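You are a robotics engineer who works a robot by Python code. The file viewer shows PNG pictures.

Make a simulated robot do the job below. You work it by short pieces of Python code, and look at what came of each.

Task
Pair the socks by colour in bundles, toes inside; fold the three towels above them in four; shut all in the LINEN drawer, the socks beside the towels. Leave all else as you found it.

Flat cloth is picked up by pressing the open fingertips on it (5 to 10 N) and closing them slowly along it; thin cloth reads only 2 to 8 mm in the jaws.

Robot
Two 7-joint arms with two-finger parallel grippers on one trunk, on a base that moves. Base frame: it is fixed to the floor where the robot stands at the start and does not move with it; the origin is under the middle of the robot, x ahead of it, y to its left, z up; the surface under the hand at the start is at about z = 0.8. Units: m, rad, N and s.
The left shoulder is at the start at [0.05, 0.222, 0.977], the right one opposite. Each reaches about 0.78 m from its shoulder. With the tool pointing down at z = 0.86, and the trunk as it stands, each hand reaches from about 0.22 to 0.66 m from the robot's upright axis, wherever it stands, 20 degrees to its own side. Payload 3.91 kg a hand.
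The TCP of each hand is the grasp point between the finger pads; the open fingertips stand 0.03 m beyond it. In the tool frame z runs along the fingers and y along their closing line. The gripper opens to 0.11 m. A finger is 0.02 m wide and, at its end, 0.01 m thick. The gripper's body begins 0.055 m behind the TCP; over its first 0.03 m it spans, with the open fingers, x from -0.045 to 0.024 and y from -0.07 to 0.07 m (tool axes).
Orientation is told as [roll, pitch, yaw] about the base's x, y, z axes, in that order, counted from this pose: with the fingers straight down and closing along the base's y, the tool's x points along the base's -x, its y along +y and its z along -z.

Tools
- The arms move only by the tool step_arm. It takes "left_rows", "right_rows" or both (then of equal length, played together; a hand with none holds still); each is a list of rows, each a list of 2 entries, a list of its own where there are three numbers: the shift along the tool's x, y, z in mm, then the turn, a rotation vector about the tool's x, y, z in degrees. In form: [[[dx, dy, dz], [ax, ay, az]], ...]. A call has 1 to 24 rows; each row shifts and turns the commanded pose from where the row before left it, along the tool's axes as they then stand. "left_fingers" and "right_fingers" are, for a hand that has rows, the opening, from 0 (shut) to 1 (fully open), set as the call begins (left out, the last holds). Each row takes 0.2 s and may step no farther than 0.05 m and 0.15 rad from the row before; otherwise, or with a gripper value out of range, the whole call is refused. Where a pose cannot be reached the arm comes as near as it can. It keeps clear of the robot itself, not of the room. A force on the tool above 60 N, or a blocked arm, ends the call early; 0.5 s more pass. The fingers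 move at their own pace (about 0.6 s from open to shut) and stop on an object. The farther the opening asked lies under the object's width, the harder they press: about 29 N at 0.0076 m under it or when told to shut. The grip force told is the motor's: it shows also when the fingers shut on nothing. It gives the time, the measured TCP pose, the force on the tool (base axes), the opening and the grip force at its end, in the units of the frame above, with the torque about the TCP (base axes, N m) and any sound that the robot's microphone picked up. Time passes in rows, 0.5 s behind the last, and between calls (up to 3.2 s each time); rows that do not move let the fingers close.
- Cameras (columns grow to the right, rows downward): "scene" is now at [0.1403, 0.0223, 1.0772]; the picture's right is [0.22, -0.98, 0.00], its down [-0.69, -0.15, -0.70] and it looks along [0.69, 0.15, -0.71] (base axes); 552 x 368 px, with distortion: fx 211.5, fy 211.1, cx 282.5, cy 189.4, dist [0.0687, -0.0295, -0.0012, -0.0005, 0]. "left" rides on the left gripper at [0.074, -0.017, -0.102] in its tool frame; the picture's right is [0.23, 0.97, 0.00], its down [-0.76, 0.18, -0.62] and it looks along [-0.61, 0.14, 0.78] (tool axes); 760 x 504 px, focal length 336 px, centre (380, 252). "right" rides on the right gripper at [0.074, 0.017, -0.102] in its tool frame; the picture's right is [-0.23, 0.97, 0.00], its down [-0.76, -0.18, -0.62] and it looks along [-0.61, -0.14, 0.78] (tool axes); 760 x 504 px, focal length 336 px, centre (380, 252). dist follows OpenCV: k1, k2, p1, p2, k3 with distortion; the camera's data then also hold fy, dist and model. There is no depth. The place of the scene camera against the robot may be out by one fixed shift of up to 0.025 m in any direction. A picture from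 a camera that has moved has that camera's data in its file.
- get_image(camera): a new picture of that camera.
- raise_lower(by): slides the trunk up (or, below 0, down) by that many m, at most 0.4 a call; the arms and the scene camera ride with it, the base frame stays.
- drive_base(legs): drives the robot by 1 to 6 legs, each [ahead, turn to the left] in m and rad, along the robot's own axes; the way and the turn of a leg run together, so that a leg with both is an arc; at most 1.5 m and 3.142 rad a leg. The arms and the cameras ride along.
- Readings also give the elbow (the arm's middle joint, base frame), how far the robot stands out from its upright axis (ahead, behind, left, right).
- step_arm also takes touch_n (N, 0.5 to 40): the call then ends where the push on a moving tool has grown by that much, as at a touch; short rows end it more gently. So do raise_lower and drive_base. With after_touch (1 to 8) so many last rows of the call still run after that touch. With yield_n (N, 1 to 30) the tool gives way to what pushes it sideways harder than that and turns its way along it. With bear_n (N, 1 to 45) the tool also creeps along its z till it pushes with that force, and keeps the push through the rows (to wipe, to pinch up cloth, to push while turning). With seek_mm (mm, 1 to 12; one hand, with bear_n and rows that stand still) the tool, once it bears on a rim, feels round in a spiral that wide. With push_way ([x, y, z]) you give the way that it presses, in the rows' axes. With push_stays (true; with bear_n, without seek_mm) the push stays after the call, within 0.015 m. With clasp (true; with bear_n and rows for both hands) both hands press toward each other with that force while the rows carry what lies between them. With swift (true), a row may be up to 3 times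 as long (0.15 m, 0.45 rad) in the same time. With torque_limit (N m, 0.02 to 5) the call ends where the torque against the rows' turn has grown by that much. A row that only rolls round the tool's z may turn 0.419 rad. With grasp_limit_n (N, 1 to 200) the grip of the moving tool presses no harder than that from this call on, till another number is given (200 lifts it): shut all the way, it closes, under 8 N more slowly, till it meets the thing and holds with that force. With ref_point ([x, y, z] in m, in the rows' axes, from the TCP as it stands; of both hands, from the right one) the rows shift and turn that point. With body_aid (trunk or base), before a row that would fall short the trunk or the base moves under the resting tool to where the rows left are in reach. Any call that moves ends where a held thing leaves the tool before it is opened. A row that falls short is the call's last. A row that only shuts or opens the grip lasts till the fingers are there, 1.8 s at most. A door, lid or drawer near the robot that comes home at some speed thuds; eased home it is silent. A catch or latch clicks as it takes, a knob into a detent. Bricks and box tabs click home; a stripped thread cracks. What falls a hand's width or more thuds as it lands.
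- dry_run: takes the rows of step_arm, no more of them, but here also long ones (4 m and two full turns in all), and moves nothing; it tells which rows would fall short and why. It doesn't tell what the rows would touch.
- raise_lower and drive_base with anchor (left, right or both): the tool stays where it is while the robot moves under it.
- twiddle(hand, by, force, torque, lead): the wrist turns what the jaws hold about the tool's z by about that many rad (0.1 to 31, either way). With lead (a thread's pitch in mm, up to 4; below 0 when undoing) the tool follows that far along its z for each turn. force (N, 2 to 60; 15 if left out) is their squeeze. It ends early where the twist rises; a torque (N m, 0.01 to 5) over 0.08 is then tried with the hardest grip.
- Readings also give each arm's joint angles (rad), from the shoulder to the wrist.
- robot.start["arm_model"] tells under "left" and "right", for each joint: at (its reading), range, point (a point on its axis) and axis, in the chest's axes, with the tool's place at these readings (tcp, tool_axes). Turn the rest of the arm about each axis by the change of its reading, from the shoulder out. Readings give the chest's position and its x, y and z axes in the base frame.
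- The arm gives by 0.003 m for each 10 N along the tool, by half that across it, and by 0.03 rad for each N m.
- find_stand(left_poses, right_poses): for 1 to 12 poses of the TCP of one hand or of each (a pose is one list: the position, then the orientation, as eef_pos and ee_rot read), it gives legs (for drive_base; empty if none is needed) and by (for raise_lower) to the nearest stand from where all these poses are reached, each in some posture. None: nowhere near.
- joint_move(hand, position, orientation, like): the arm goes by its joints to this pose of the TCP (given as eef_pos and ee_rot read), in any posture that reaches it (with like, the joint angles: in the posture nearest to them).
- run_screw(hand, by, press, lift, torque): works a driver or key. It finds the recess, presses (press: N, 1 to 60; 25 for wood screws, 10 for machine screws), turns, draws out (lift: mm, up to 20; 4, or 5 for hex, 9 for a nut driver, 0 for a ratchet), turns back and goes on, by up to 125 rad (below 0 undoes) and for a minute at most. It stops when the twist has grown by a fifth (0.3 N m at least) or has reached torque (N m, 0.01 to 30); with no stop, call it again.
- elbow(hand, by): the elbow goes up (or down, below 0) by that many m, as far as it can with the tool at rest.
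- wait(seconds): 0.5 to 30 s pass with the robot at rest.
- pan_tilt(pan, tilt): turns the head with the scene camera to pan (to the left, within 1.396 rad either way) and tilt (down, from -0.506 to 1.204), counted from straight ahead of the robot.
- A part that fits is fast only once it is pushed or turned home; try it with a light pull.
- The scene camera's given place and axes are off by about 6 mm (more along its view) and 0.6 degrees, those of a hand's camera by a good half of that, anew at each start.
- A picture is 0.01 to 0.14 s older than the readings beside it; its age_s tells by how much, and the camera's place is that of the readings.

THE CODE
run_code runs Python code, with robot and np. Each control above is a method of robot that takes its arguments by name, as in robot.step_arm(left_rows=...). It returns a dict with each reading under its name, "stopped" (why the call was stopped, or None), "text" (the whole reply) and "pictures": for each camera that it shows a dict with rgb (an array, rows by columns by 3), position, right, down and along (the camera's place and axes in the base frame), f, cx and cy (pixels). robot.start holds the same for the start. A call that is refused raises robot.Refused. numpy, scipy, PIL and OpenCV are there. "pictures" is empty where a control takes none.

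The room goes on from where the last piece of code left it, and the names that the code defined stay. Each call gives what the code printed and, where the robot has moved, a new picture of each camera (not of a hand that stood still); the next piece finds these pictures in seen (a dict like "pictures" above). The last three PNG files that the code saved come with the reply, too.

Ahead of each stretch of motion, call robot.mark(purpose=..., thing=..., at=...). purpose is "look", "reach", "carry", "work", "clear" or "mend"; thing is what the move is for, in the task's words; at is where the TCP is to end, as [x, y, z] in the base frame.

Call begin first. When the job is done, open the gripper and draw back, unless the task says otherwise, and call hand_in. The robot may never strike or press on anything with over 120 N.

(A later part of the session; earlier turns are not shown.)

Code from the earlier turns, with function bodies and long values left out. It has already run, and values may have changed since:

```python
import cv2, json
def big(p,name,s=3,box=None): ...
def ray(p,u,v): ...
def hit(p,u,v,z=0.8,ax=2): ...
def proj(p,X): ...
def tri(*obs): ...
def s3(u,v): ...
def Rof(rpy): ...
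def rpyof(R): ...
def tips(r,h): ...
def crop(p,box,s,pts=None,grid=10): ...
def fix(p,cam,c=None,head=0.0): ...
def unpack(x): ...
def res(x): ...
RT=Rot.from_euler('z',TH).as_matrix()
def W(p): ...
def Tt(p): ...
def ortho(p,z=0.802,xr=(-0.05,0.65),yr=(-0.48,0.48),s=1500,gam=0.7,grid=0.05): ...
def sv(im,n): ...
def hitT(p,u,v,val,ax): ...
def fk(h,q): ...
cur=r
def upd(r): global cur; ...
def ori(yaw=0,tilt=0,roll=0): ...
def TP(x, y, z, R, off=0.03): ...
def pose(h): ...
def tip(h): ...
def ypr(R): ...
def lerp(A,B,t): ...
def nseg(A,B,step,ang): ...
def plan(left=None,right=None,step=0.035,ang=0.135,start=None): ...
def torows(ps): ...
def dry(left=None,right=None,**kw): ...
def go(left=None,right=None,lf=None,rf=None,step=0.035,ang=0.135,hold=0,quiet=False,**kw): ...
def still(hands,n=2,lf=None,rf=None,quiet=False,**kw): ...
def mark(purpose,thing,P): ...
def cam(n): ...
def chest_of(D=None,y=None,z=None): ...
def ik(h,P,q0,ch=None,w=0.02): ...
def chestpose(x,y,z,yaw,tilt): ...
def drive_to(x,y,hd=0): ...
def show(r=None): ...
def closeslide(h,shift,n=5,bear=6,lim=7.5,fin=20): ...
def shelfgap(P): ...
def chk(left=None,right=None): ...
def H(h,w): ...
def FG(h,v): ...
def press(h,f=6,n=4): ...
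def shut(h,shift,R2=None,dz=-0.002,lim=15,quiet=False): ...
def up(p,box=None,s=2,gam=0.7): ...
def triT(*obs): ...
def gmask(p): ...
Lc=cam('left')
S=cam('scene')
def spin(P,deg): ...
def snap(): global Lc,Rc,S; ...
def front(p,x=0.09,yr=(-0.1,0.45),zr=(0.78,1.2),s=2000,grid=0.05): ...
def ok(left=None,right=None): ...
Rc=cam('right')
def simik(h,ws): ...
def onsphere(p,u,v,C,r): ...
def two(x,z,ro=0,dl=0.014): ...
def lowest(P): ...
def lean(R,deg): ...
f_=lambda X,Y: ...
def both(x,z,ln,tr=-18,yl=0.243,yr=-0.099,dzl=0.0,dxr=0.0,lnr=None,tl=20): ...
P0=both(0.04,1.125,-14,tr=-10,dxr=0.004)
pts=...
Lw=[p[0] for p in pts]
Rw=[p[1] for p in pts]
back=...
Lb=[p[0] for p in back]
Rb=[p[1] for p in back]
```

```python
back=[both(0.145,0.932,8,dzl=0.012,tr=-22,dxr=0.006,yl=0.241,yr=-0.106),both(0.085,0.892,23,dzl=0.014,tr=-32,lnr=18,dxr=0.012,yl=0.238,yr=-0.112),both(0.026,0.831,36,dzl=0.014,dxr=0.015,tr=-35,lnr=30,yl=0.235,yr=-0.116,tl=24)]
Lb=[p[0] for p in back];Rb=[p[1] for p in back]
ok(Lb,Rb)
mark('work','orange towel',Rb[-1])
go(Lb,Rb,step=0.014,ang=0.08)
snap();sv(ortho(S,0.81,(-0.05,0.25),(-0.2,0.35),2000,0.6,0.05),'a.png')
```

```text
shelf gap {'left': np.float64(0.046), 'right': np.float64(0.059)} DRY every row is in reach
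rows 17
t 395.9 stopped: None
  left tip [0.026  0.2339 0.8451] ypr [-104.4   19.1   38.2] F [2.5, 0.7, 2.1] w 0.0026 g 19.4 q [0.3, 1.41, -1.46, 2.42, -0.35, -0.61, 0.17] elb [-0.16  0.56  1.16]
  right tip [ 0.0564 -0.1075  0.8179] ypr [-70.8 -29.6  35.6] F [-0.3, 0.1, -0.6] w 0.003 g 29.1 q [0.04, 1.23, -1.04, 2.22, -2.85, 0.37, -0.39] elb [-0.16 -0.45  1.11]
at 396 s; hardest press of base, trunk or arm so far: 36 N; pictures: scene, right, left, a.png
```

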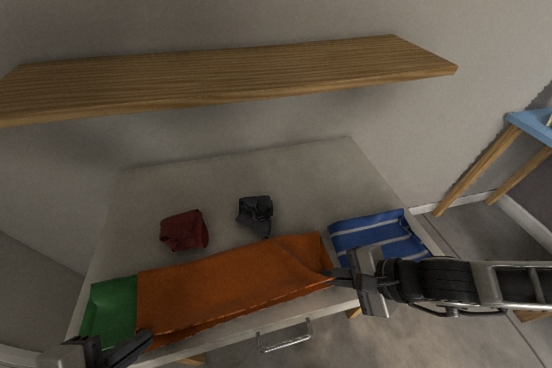

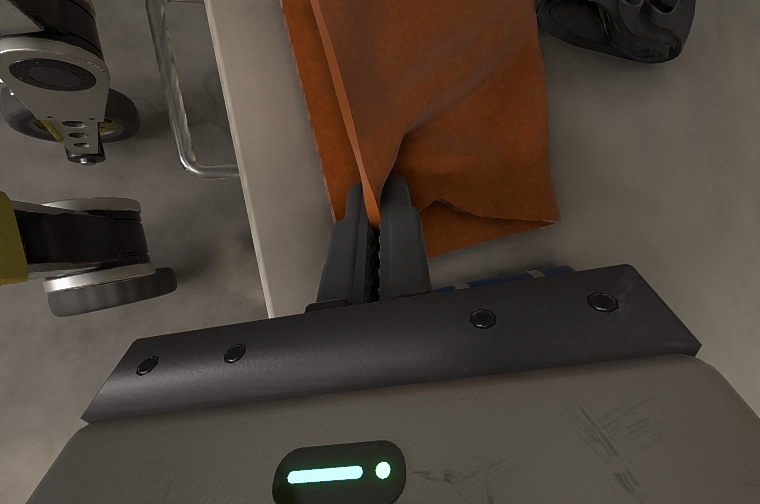

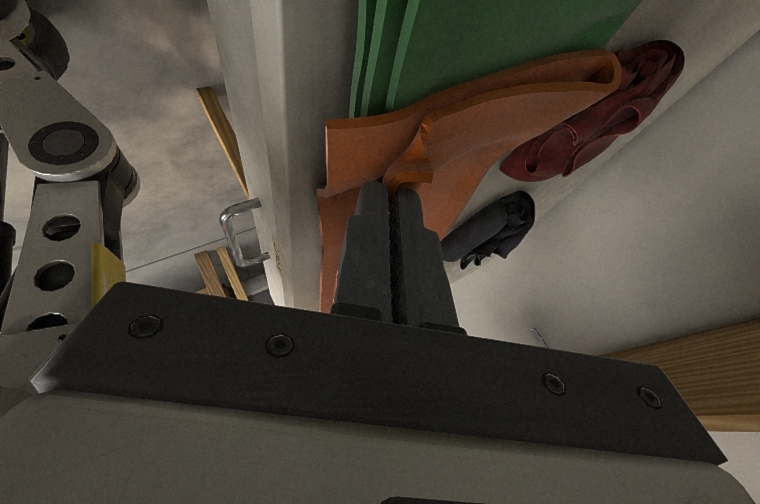

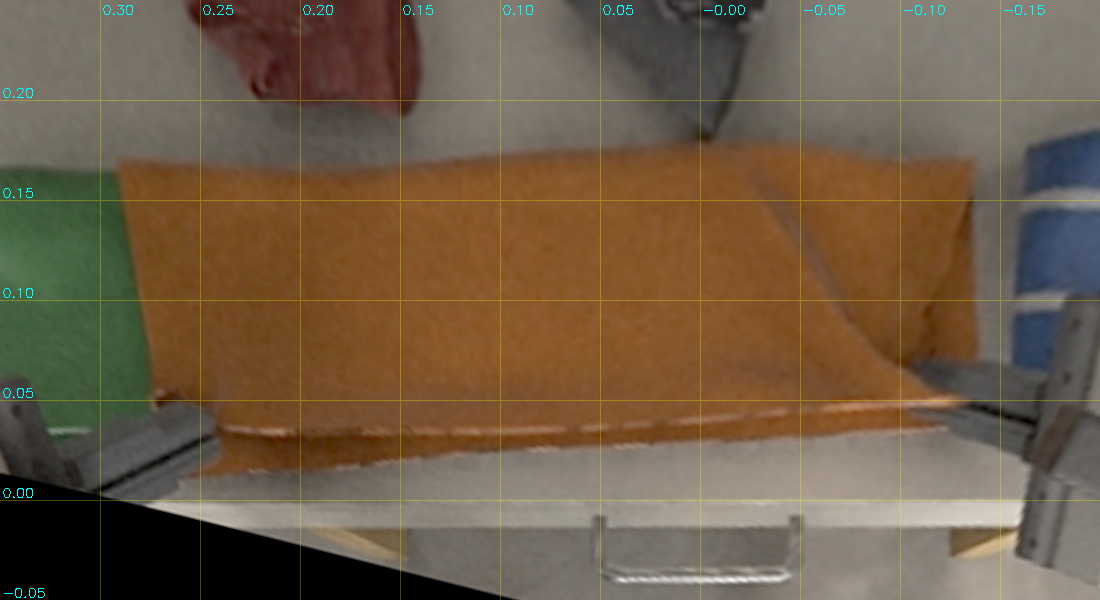

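```python
def backoff(h,d):
    p,R=pose(h);return (p-R[:,2]*d,R)
L1=backoff('left',0.045);R1=backoff('right',0.05)
L2=TP(0.06,0.17,0.93,ori(-50,10,15));R2=TP(0.05,-0.27,0.93,lean(ori(-90,-25,0),15))
RP=ori(0,0,0)
L3=TP(0.10,-0.07,0.885,ori(-5,0,0))
ok([L1,L2],[R1,R2]);simik('left',[L1,L2,L3]);simik('right',[R1,R2])
mark('clear','orange towel',R2)
still(['left','right'],2,lf=0.2,rf=0.2,grasp_limit_n=200,quiet=True)
go([L1,L2],[R1,R2],step=[0.015,0.035])
snap();sv(ortho(S,0.808,(-0.05,0.25),(-0.2,0.35),2000,0.6,0.05),'a.png')
```

```text
shelf gap {'left': np.float64(0.216), 'right': np.float64(0.233)} DRY left hand would fall short: row 1, 2 (row 1: joint 4 at its end (1 is at the shoulder); short by 0.01 m and 0.0 rad; another posture of the arm reaches the last pose; with body_aid the robot looks for a place from which the rows are in reach)
Traceback (most recent call last):
  File "code132", line 7, in <module>
    ok([L1,L2],[R1,R2]);simik('left',[L1,L2,L3]);simik('right',[R1,R2])
    ~~^^^^^^^^^^^^^^^^^
  File "code61", line 3, in ok
    t=chk(left,right);assert 'every row is in reach' in t and 'short' not in t
                             ^^^^^^^^^^^^^^^^^^^^^^^^^^^^^^^^^^^^^^^^^^^^^^^^^
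AssertionError
at 396 s; hardest press of base, trunk or arm so far: 36 N; pictures: scene
```

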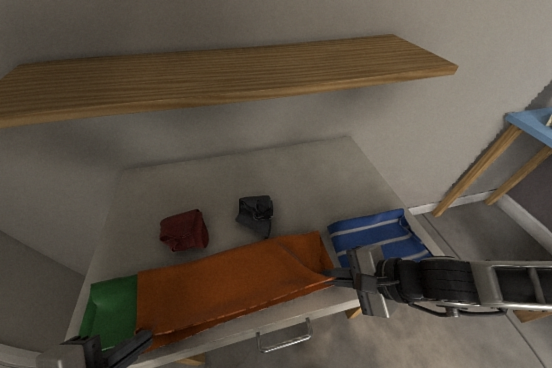

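```python
L1=TP(0.018,0.252,0.875,lean(ori(-90,26,0),24))
L2=TP(0.085,0.15,0.92,ori(-50,5,8))
ok([L1,L2],[R1,R2]);simik('left',[L1]);simik('left',[L1,L2,L3]);simik('right',[R1,R2])
mark('clear','orange towel',R2)
still(['left','right'],2,lf=0.2,rf=0.2,grasp_limit_n=200,quiet=True)
go([L1,L2],[R1,R2],step=[0.015,0.035])
snap();sv(ortho(S,0.808,(-0.05,0.25),(-0.2,0.35),2000,0.6,0.05),'a.png')
```

```text
shelf gap {'left': np.float64(0.177), 'right': np.float64(0.233)} DRY left hand would fall short: row 2 (row 2: joint 4 at its end (1 is at the shoulder); short by 0.136 m and 0.855 rad; another posture of the arm reaches the last pose; with body_aid the robot looks for a place from which the rows are in reach)
Traceback (most recent call last):
  File "code133", line 3, in <module>
    ok([L1,L2],[R1,R2]);simik('left',[L1]);simik('left',[L1,L2,L3]);simik('right',[R1,R2])
    ~~^^^^^^^^^^^^^^^^^
  File "code61", line 3, in ok
    t=chk(left,right);assert 'every row is in reach' in t and 'short' not in t
                             ^^^^^^^^^^^^^^^^^^^^^^^^^^^^^^^^^^^^^^^^^^^^^^^^^
AssertionError
at 396 s; hardest press of base, trunk or arm so far: 36 N; pictures: scene
```

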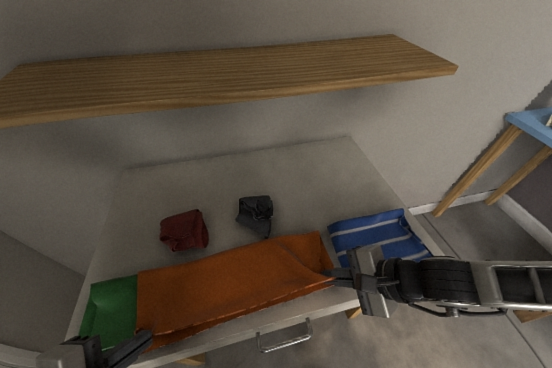

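```python
L1=TP(0.02,0.255,0.872,lean(ori(-90,26,0),20))
L2=TP(0.11,0.20,0.885,lean(ori(-75,18,0),0))
L3=TP(0.10,0.02,0.885,ori(-30,0,0))
simik('left',[L1]);simik('left',[L1,L2]);simik('left',[L1,L2,L3])
R2a=TP(0.04,-0.19,0.895,lean(ori(-90,-30,0),22))
chk([L1,L2,L3],[R1,R2a,R2])
```

```text
left q [ 0.53  1.57 -1.43  2.46  0.65 -0.51 -0.45] maxerr 0.0001 elb [-0.17  0.56  1.21] wrist [-0.05  0.35  1.06] wrist zmin 1.026
left q [ 0.84  1.04 -1.25  2.18  1.17 -1.21 -0.23] maxerr 0.0001 elb [-0.06  0.51  1.12] wrist [0.09 0.27 1.09] wrist zmin 1.026
left q [ 0.91  0.18 -1.32  1.81  0.95 -1.8   0.94] maxerr 0.0001 elb [0.05 0.3  1.05] wrist [0.1  0.02 1.11] wrist zmin 1.026
shelf gap {'left': np.float64(0.157), 'right': np.float64(0.233)} DRY every row is in reach
at 396 s; hardest press of base, trunk or arm so far: 36 N; pictures: scene
```

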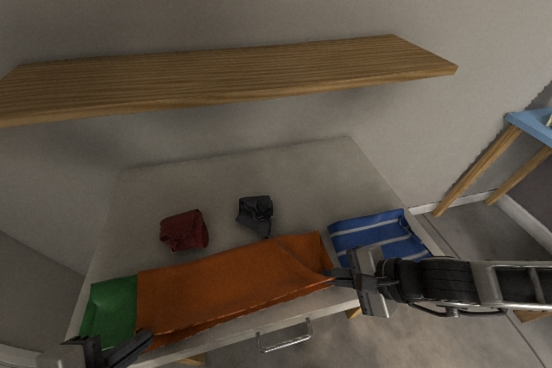

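```python
mark('clear','orange towel',R2)
still(['left','right'],2,lf=0.2,rf=0.2,grasp_limit_n=200,quiet=True)
go([L1,L2],[R1,R2a],step=[0.014,0.025])
snap();sv(ortho(S,0.808,(-0.05,0.25),(-0.2,0.35),2000,0.6,0.05),'a.png')
```

```text
rows 9
t 399.5 stopped: None
  left tip [0.1106 0.2005 0.8846] ypr [-75.1  18.   -0.3] F [-0.2, 2.9, -0.1] w 0.0215 g 0.0 q [0.88, 1.04, -1.29, 2.18, 1.19, -1.19, -0.23] elb [-0.05  0.51  1.13]
  right tip [ 0.0402 -0.1901  0.8944] ypr [-78.1 -27.6  24.9] F [1.1, 0.7, 0.2] w 0.0218 g 0.1 q [-0.26, 1.77, -0.65, 2.42, -2.38, 0.22, -0.46] elb [-0.15 -0.47  1.27]
at 399 s; hardest press of base, trunk or arm so far: 36 N; pictures: scene, right, left, a.png
```

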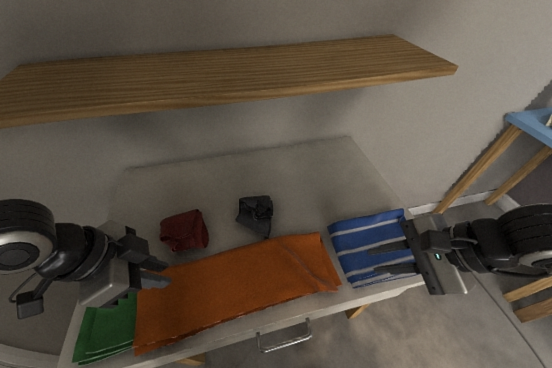

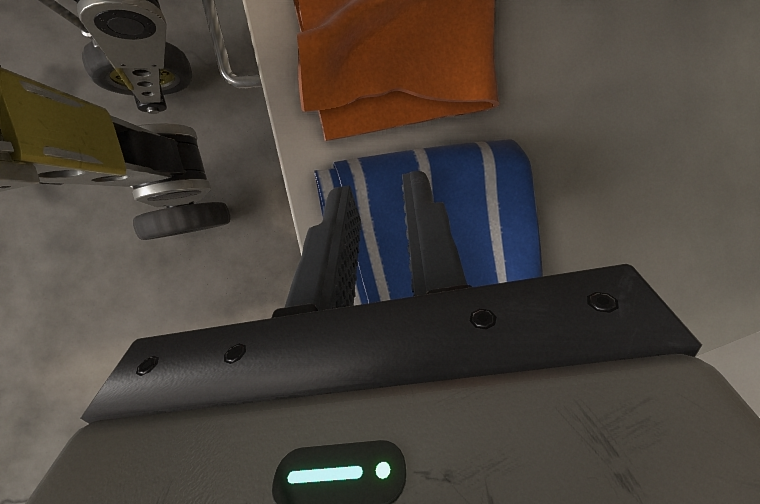

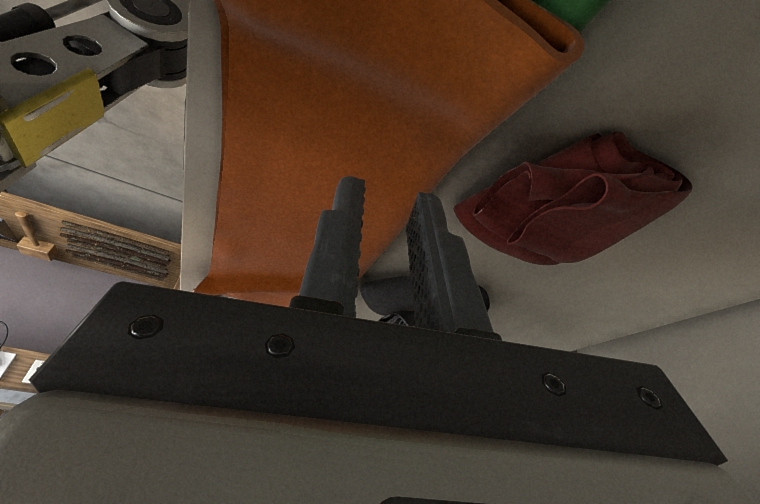

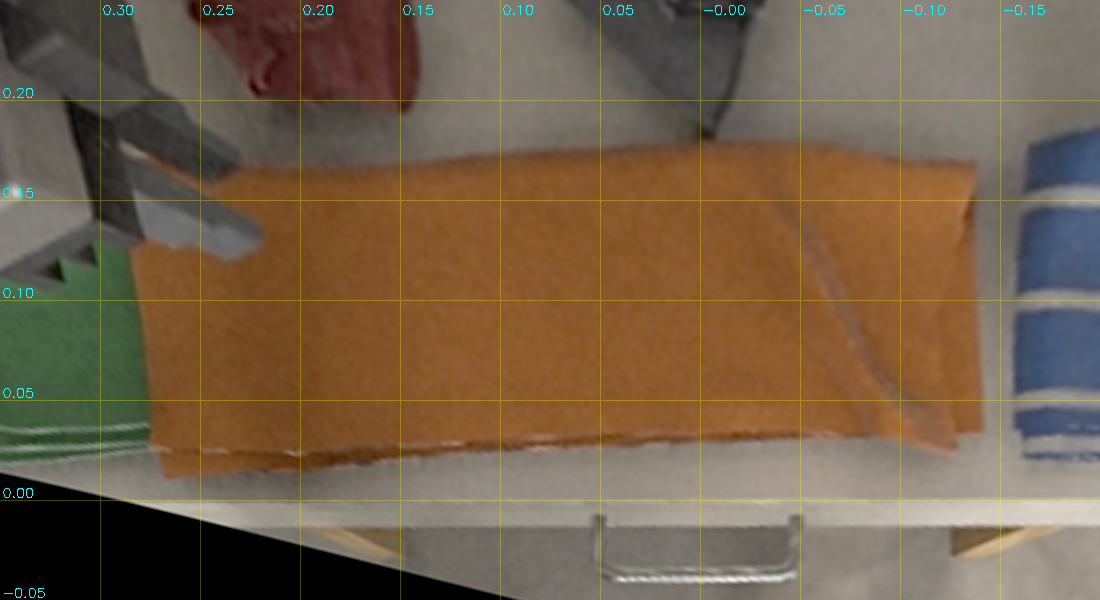

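```python
xg=0.103
RP=ori(2,0,6)
Lw=[TP(0.105,0.02,0.885,ori(-30,0,0)),TP(xg,-0.105,0.86,RP),TP(xg,-0.114,0.822,RP)]
Rw=[TP(0.045,-0.29,0.91,lean(ori(-90,-28,0),18)),TP(0.045,-0.32,0.91,lean(ori(-90,-26,0),16)),TP(0.045,-0.325,0.91,lean(ori(-90,-26,0),16))]
arc=[TP(0.102,-0.065,0.85,ori(2,0,6)),TP(0.10,0.0,0.915,ori(2,0,0)),TP(0.098,0.06,0.96,ori(2,0,-8)),TP(0.096,0.125,0.955,ori(2,0,-16)),TP(0.093,0.19,0.905,ori(2,0,-26)),TP(0.091,0.228,0.86,ori(2,0,-35)),TP(0.09,0.28,0.885,ori(2,0,-35))]
simik('left',Lw);simik('left',Lw+arc);chk(Lw+arc,Rw+[Rw[-1]]*7)
```

```text
left q [ 0.87 -0.37 -1.42  1.05  0.79 -1.67  1.39] maxerr 0.0 elb [0.03 0.14 1.06] wrist [ 0.1  -0.14  1.04] wrist zmin 1.041
left q [ 0.12  1.28 -0.53  2.03  1.69 -1.05  0.41] maxerr 0.0 elb [-0.16  0.55  1.13] wrist [0.09 0.41 1.07] wrist zmin 1.04
shelf gap {'left': np.float64(0.155), 'right': np.float64(0.245)} DRY every row is in reach
at 399 s; hardest press of base, trunk or arm so far: 36 N; pictures: scene
```

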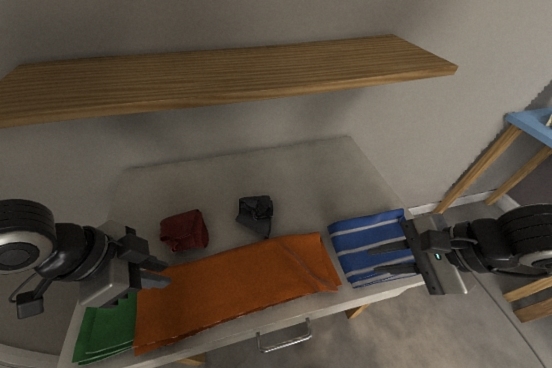

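```python
mark('reach','orange towel',TP(xg,-0.114,0.8035,RP))
go(Lw,Rw,lf=0.5,step=[0.045,0.04,0.02])
snap();sv(ortho(Lc,0.804,(0.0,0.22),(-0.22,0.0),4000,0.6,0.02),'a.png')
```

```text
rows 14
t 403.2 stopped: None
  left tip [ 0.1031 -0.1143  0.8208] ypr [ 2.  -0.   6.4] F [-0.5, 1.1, 1.8] w 0.0548 g 0.0 q [1.0, -0.37, -1.59, 1.03, 1.0, -1.57, 1.46] elb [0.05 0.14 1.08]
  right tip [ 0.045  -0.3249  0.9096] ypr [-82.2 -25.2  17.6] F [-0.9, 1.7, 0.3] w 0.0218 g 0.1 q [-0.53, 2.3, -0.72, 2.12, -2.38, -0.46, -0.25] elb [-0.07 -0.41  1.38]
at 403 s; hardest press of base, trunk or arm so far: 36 N; pictures: scene, right, left, a.png
```

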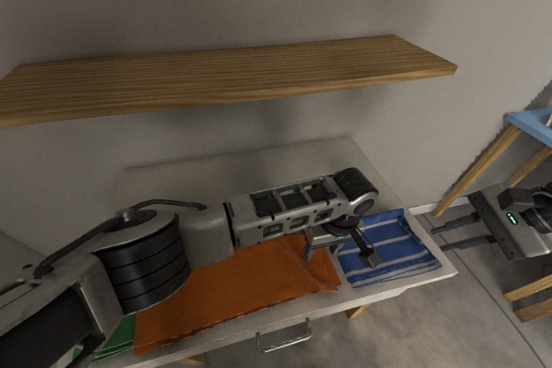

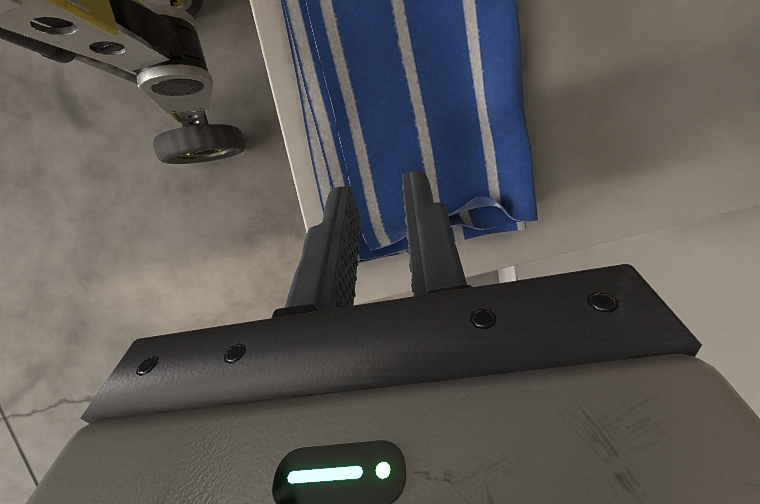

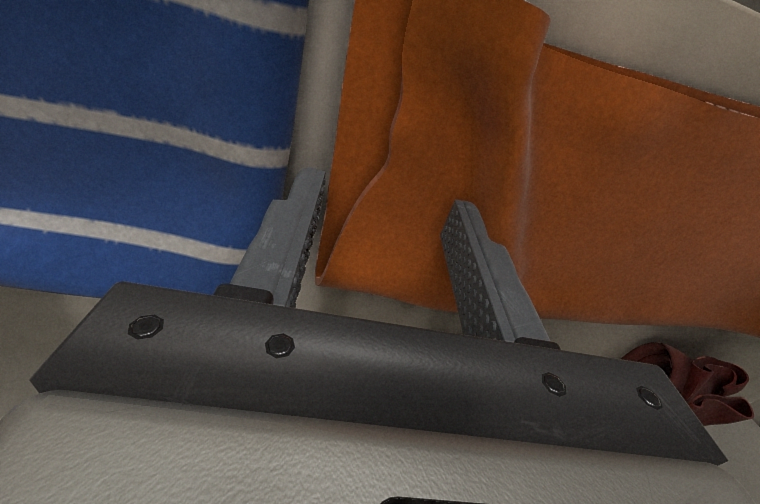

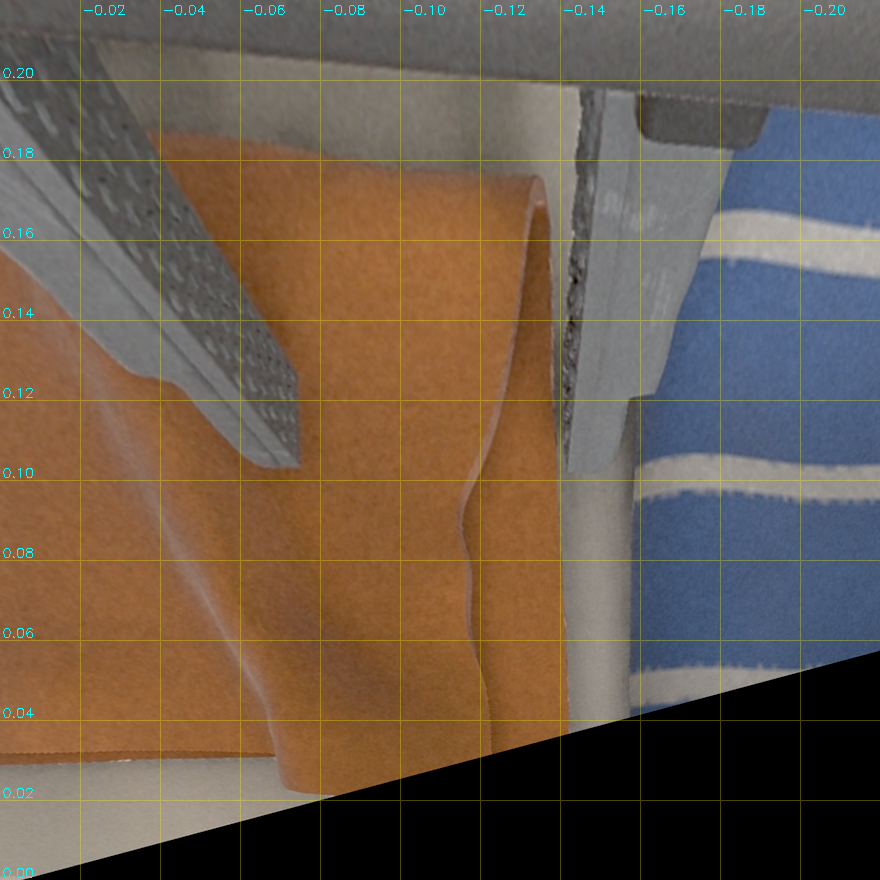

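```python
go([TP(xg,-0.1158,0.806,RP)],None,step=0.006,quiet=True)
still(['left'],3,bear_n=7)
mark('work','orange towel',TP(xg,-0.106,0.803,RP))
shut('left',[0,0.010],R2=ori(2,0,4),dz=-0.002,lim=20)
snap()
```

```text
t 405.0 stopped: None
  left tip [ 0.1032 -0.1157  0.8037] ypr [2.  0.  5.9] F [0.6, 0.2, 3.2] w 0.0548 g 0.1 q [1.0, -0.38, -1.65, 0.98, 1.04, -1.5, 1.45] elb [0.04 0.14 1.08]
  right tip [ 0.0451 -0.3246  0.9097] ypr [-82.2 -25.2  17.7] F [-1.2, 1.7, 0.5] w 0.0218 g 0.2 q [-0.53, 2.3, -0.71, 2.12, -2.38, -0.45, -0.25] elb [-0.07 -0.41  1.38]
rows 14
t 407.9 stopped: None
  left tip [ 0.1023 -0.1078  0.8052] ypr [ 1.8 -0.1  3.4] F [-0.1, -2.3, 10.3] w 0.0133 g 16.1 q [1.0, -0.3, -1.64, 1.09, 1.03, -1.49, 1.48] elb [0.05 0.16 1.08]
  right tip [ 0.0448 -0.3245  0.9098] ypr [-82.2 -25.2  17.7] F [-1.4, 1.9, 0.4] w 0.0218 g 0.0 q [-0.53, 2.3, -0.71, 2.12, -2.38, -0.45, -0.25] elb [-0.07 -0.41  1.38]
at 408 s; hardest press of base, trunk or arm so far: 36 N; pictures: scene, left
```

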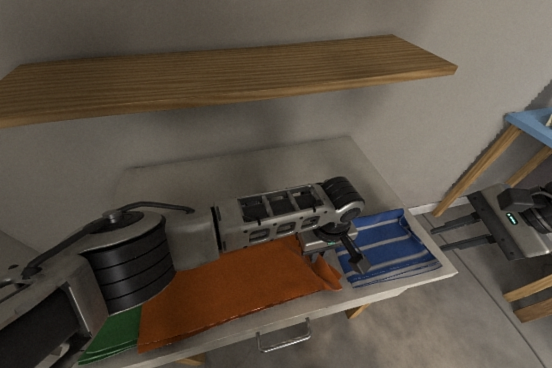

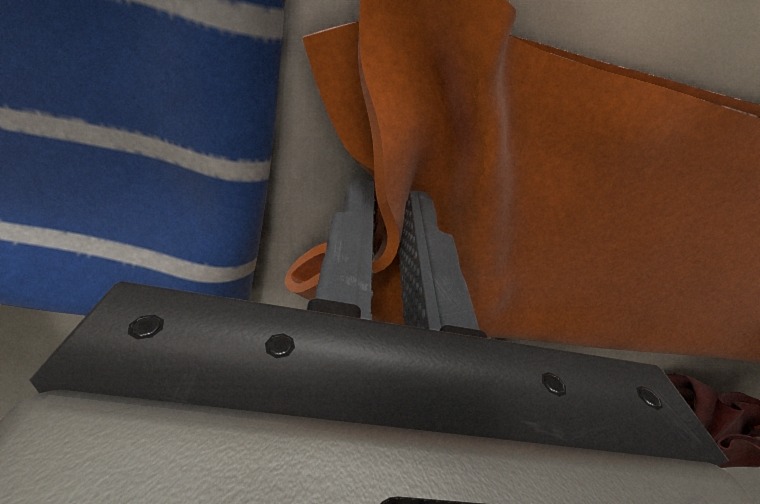

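```python
arc=[TP(0.102,-0.065,0.85,ori(2,0,6)),TP(0.10,-0.005,0.91,ori(2,0,0)),TP(0.098,0.055,0.95,ori(2,0,-8)),TP(0.096,0.12,0.945,ori(2,0,-16))]
ok(arc,None)
mark('work','orange towel',TP(0.091,0.21,0.85,ori(2,0,-35)))
go(arc,None,lf=0,step=0.022,grasp_limit_n=200)
snap();sv(ortho(Lc,0.825,(-0.02,0.22),(0.0,0.36),3000,0.6,0.02),'a.png');sv(ortho(S,0.825,(-0.02,0.22),(0.0,0.36),3000,0.6,0.02),'b.png')
```

```text
shelf gap {'left': np.float64(0.17)} DRY every row is in reach
rows 15
t 411.4 stopped: None
  left tip [0.095  0.1221 0.9419] ypr [  2.1  -0.  -15.8] F [-0.8, 0.5, -0.2] w 0.007 g 29.2 q [1.03, 0.76, -1.26, 2.22, 1.26, -1.46, 1.4] elb [0.01 0.46 1.11]
  right tip [ 0.0451 -0.3246  0.9097] ypr [-82.2 -25.2  17.7] F [-1.1, 0.8, 0.7] w 0.0218 g 0.0 q [-0.53, 2.3, -0.71, 2.12, -2.38, -0.45, -0.25] elb [-0.07 -0.41  1.38]
at 412 s; hardest press of base, trunk or arm so far: 36 N; pictures: scene, left, a.png, b.png
```

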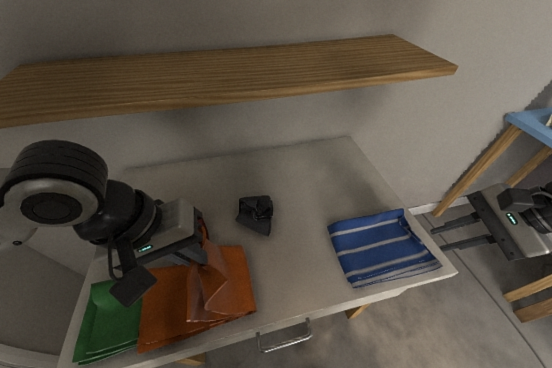

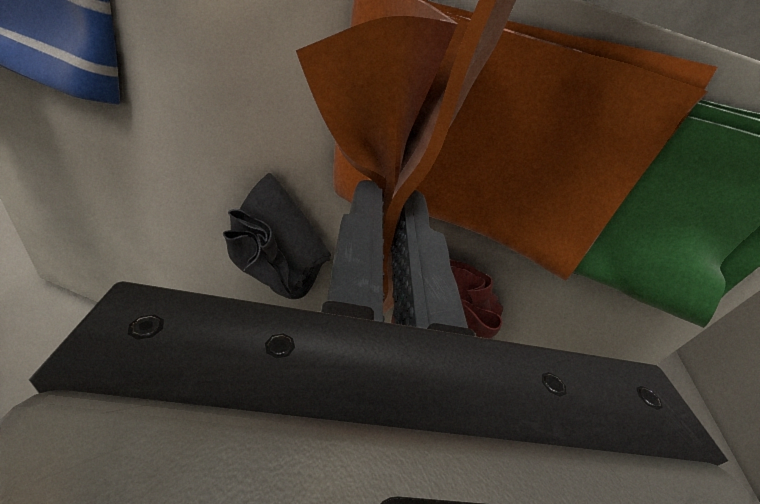

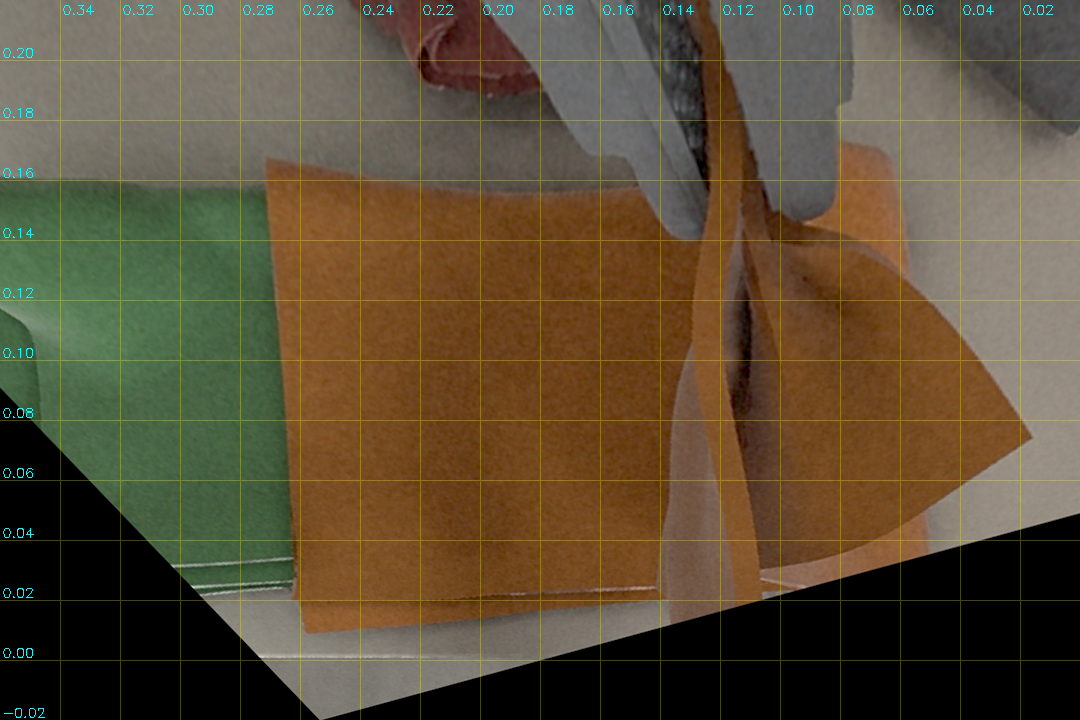

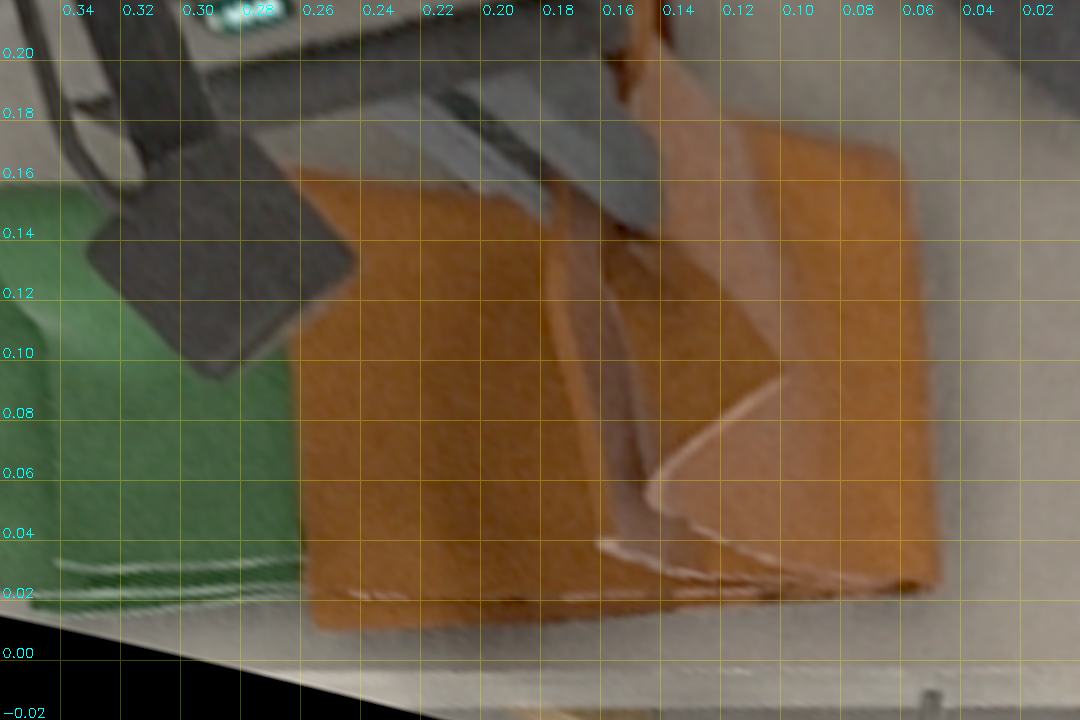

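```python
RE=ori(3,0,-42)
wl=[TP(0.093,0.18,0.905,ori(3,0,-28)),TP(0.091,0.215,0.868,ori(3,0,-38)),TP(0.090,0.232,0.845,RE)]
wo=[TP(0.088,0.272,0.858,RE),TP(0.087,0.295,0.895,ori(3,0,-36))]
ok(wl+wo,None);print(lowest(wl[-1]))
go(wl,None,step=0.018,quiet=True)
mark('clear','orange towel',wo[-1])
still(['left'],2,lf=0.3,grasp_limit_n=200,quiet=True)
go(wo,None,step=[0.012,0.025])
snap();sv(ortho(S,0.82,(-0.02,0.22),(0.0,0.36),3000,0.6,0.02),'a.png')
```

```text
shelf gap {'left': np.float64(0.177)} DRY every row is in reach
0.858
rows 6
t 417.5 stopped: None
  left tip [0.0861 0.2951 0.8952] ypr [  3.1   0.5 -36. ] F [-0.1, 2.0, -0.7] w 0.0329 g 0.0 q [0.59, 1.46, -1.09, 2.04, 1.89, -0.86, 0.3] elb [-0.15  0.56  1.19]
  right tip [ 0.0451 -0.3246  0.9096] ypr [-82.2 -25.2  17.7] F [0.3, 0.7, -0.1] w 0.0218 g 0.0 q [-0.53, 2.3, -0.71, 2.12, -2.38, -0.45, -0.25] elb [-0.07 -0.41  1.38]
at 418 s; hardest press of base, trunk or arm so far: 36 N; pictures: scene, left, a.png
```

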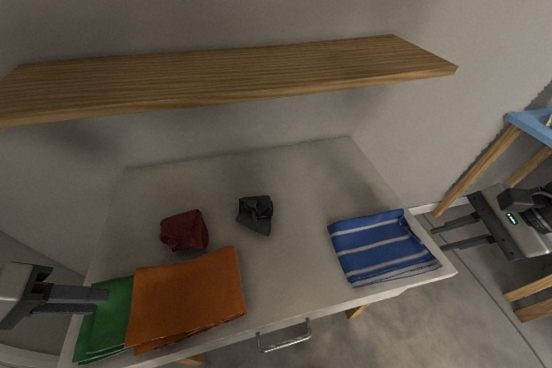

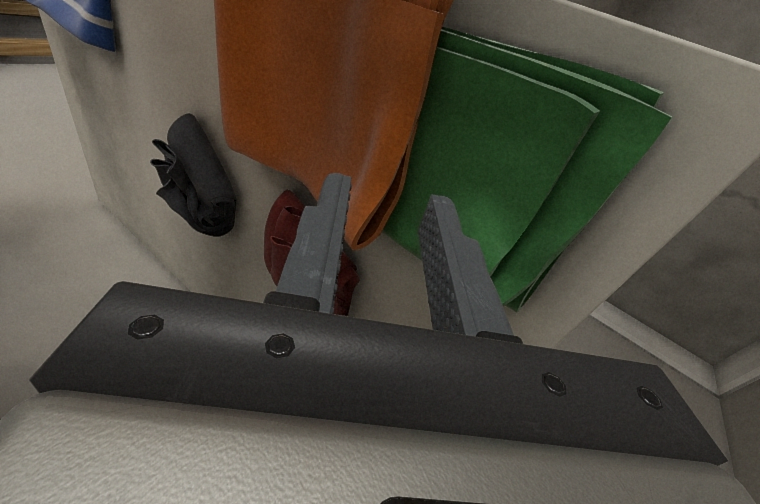

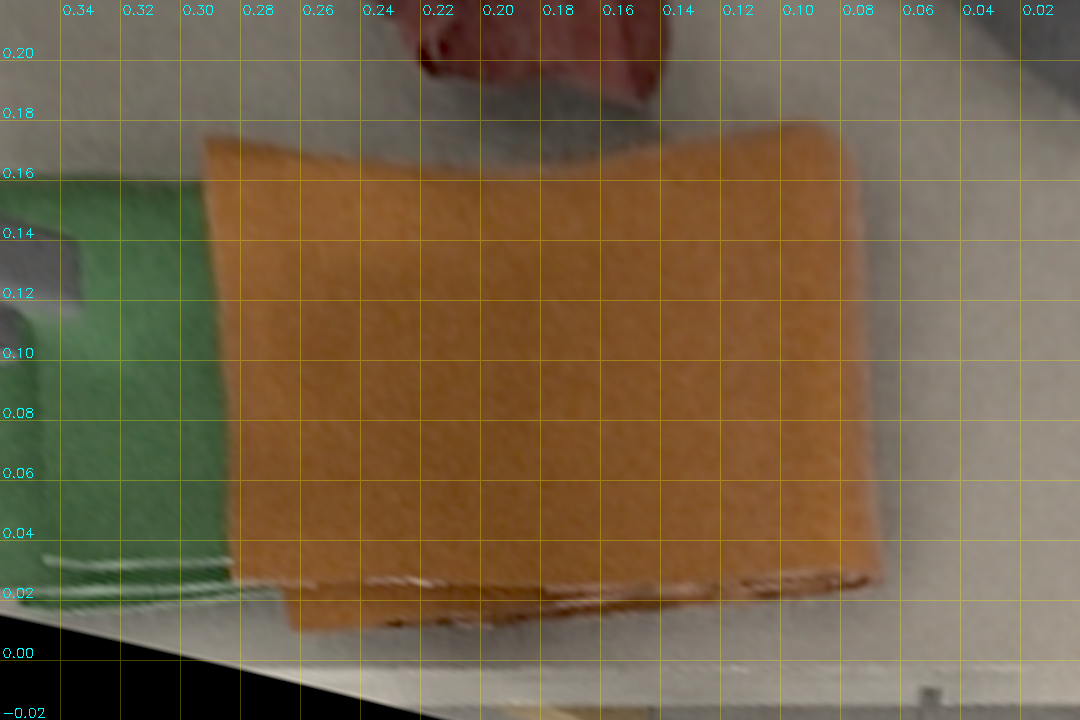

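```python
print(cur['stands out'],cur['chest position'],cur['robot x, y, heading'],cur['trunk travel left (down, up)'])
print({k:robot.start[k] for k in('stands out','chest position','trunk travel left (down, up)','head pan, tilt')})
for h in('left','right'):
    q=np.array(cur[h+'_joint angles']);c,Rch=chest_of();p,R,pts,axs=fk(h,q);print(h,np.round([Tt(c+Rch@x) for x in pts],3))
print(cur['text'])
import os;print([f for f in os.listdir('.') if f.endswith('png')][:50])
sv(cv2.resize(robot.start['pictures']['scene']['rgb'],None,fx=2.5,fy=2.5,interpolation=cv2.INTER_CUBIC),'a.png')
```

```text
[0.36, 0.29, 0.58, 0.52] [0.2846, 0.2155, 1.227] [0.2862, 0.2153, -0.1] [-0.469, 0.014]
{'stands out': [0.54, 0.29, 0.5, 0.39], 'chest position': [0.0, 0.0, 0.9772], 'trunk travel left (down, up)': [-0.219, 0.263], 'head pan, tilt': [0.22, 0.792]}
left [[-0.182  0.2    1.227]
 [-0.183  0.264  1.227]
 [-0.178  0.353  1.219]
 [-0.15   0.559  1.19 ]
 [-0.071  0.527  1.149]
 [ 0.078  0.424  1.074]
 [ 0.08   0.392  1.029]]
right [[-0.179 -0.116  1.227]
 [-0.179 -0.18   1.227]
 [-0.148 -0.246  1.278]
 [-0.068 -0.41   1.382]
 [-0.042 -0.425  1.292]
 [-0.009 -0.422  1.099]
 [ 0.005 -0.398  1.052]]
time: 417.5
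left_eef_pos: [0.6283, 0.45, 0.9195]
left_ee_rot: [-0.628, -0.009, -0.056]
left_ft_force: [-0.1, 2.0, -0.7]
left_moment: [-0.02, -0.08, 0.03]
left_gripper_width: 0.0329
left_grip_force: 0.0
left_joint angles: [0.593, 1.459, -1.094, 2.035, 1.894, -0.864, 0.305]
left_elbow: [0.422, 0.72, 1.19]
right_eef_pos: [0.5096, -0.1914, 0.9355]
right_ee_rot: [0.309, 0.44, -1.546]
right_ft_force: [0.3, 0.7, -0.1]
right_moment: [0.06, 0.04, 0.07]
right_gripper_width: 0.0218
right_grip_force: 0.0
right_joint angles: [-0.532, 2.3, -0.714, 2.117, -2.379, -0.454, -0.251]
right_elbow: [0.397, -0.251, 1.382]
left joints allow a turn about the tool's z of: [3.316, -2.618]
trunk travel left (down, up): [-0.469, 0.014]
robot x, y, heading: [0.2862, 0.2153, -0.1]
stands out: [0.36, 0.29, 0.58, 0.52]
chest position: [0.2846, 0.2155, 1.227]
chest axes: [[0.9949, -0.1006, 0.0001], [0.1006, 0.9949, 0.0001], [-0.0001, -0.0001, 1.0]]
head pan, tilt: [-0.248, 0.848]
hardest press of base, trunk or arm so far: 36 N
stops so far: 1
['a.png', 'c.png', 's.png', 's2.png', 's1.png', 'b.png']
at 418 s; hardest press of base, trunk or arm so far: 36 N; pictures: a.png
```

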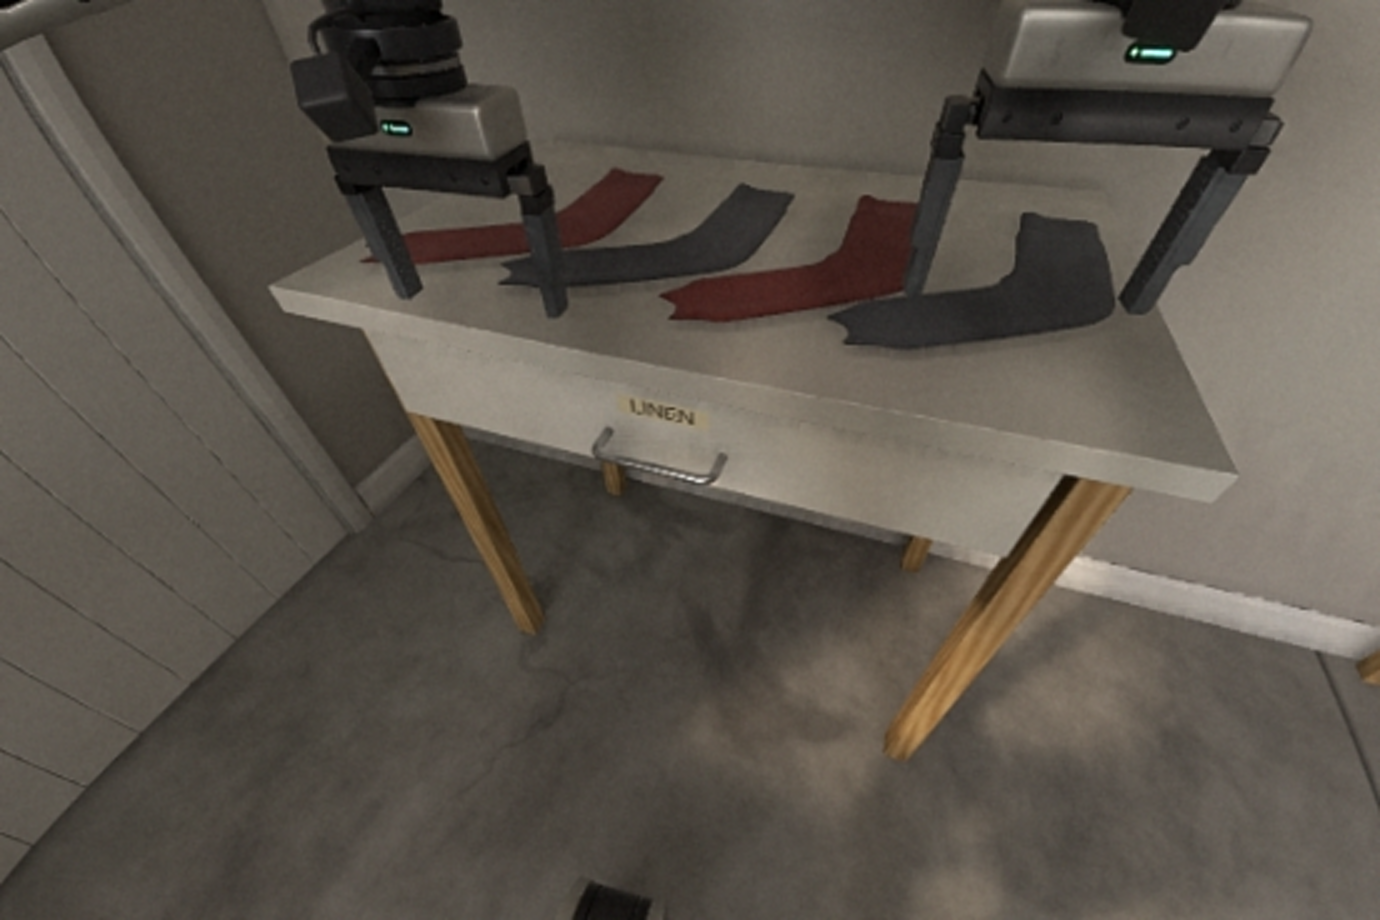

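```python
snap()
sv(crop(S,(140,180,290,265),9,None,10),'a.png')
im=crop(Lc,(130,90,400,330),4,None,20)[::-1,::-1].copy();sv(im,'b.png')
sv(ortho(S,0.82,(0.15,0.37),(-0.08,0.30),3000,0.55,0.02),'c.png')
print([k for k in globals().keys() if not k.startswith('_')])
```

```text
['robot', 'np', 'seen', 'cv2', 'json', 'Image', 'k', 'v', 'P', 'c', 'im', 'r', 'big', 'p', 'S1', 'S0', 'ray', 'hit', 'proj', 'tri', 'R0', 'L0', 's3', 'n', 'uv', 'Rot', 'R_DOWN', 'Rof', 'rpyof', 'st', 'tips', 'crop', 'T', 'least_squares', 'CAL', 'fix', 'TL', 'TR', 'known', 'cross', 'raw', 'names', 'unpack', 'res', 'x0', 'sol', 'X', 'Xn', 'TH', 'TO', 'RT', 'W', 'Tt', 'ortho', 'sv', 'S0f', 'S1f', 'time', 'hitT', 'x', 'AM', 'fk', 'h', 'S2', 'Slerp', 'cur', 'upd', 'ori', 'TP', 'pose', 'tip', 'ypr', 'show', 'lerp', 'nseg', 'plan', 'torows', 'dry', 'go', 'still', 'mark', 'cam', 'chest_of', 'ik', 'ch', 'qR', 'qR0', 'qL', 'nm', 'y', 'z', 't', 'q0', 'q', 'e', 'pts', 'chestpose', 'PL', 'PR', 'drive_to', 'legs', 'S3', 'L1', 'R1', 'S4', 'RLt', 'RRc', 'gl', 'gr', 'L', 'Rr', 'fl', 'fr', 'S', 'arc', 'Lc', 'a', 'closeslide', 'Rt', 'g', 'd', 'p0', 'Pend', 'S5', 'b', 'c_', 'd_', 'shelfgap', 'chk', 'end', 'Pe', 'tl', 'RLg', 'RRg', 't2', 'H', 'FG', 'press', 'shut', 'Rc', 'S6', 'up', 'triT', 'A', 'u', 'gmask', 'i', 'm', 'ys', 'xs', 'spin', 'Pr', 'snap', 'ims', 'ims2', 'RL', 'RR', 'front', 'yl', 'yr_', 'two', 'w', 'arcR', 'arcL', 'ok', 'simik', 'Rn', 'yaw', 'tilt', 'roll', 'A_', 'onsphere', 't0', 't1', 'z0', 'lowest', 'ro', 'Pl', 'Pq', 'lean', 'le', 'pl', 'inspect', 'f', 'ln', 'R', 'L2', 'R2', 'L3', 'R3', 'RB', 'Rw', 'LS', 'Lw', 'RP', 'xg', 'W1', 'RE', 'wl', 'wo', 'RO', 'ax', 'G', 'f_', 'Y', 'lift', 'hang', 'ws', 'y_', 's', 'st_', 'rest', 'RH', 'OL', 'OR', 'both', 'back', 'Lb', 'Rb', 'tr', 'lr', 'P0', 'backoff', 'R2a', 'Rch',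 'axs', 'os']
at 418 s; hardest press of base, trunk or arm so far: 36 N; pictures: a.png, b.png, c.png
```

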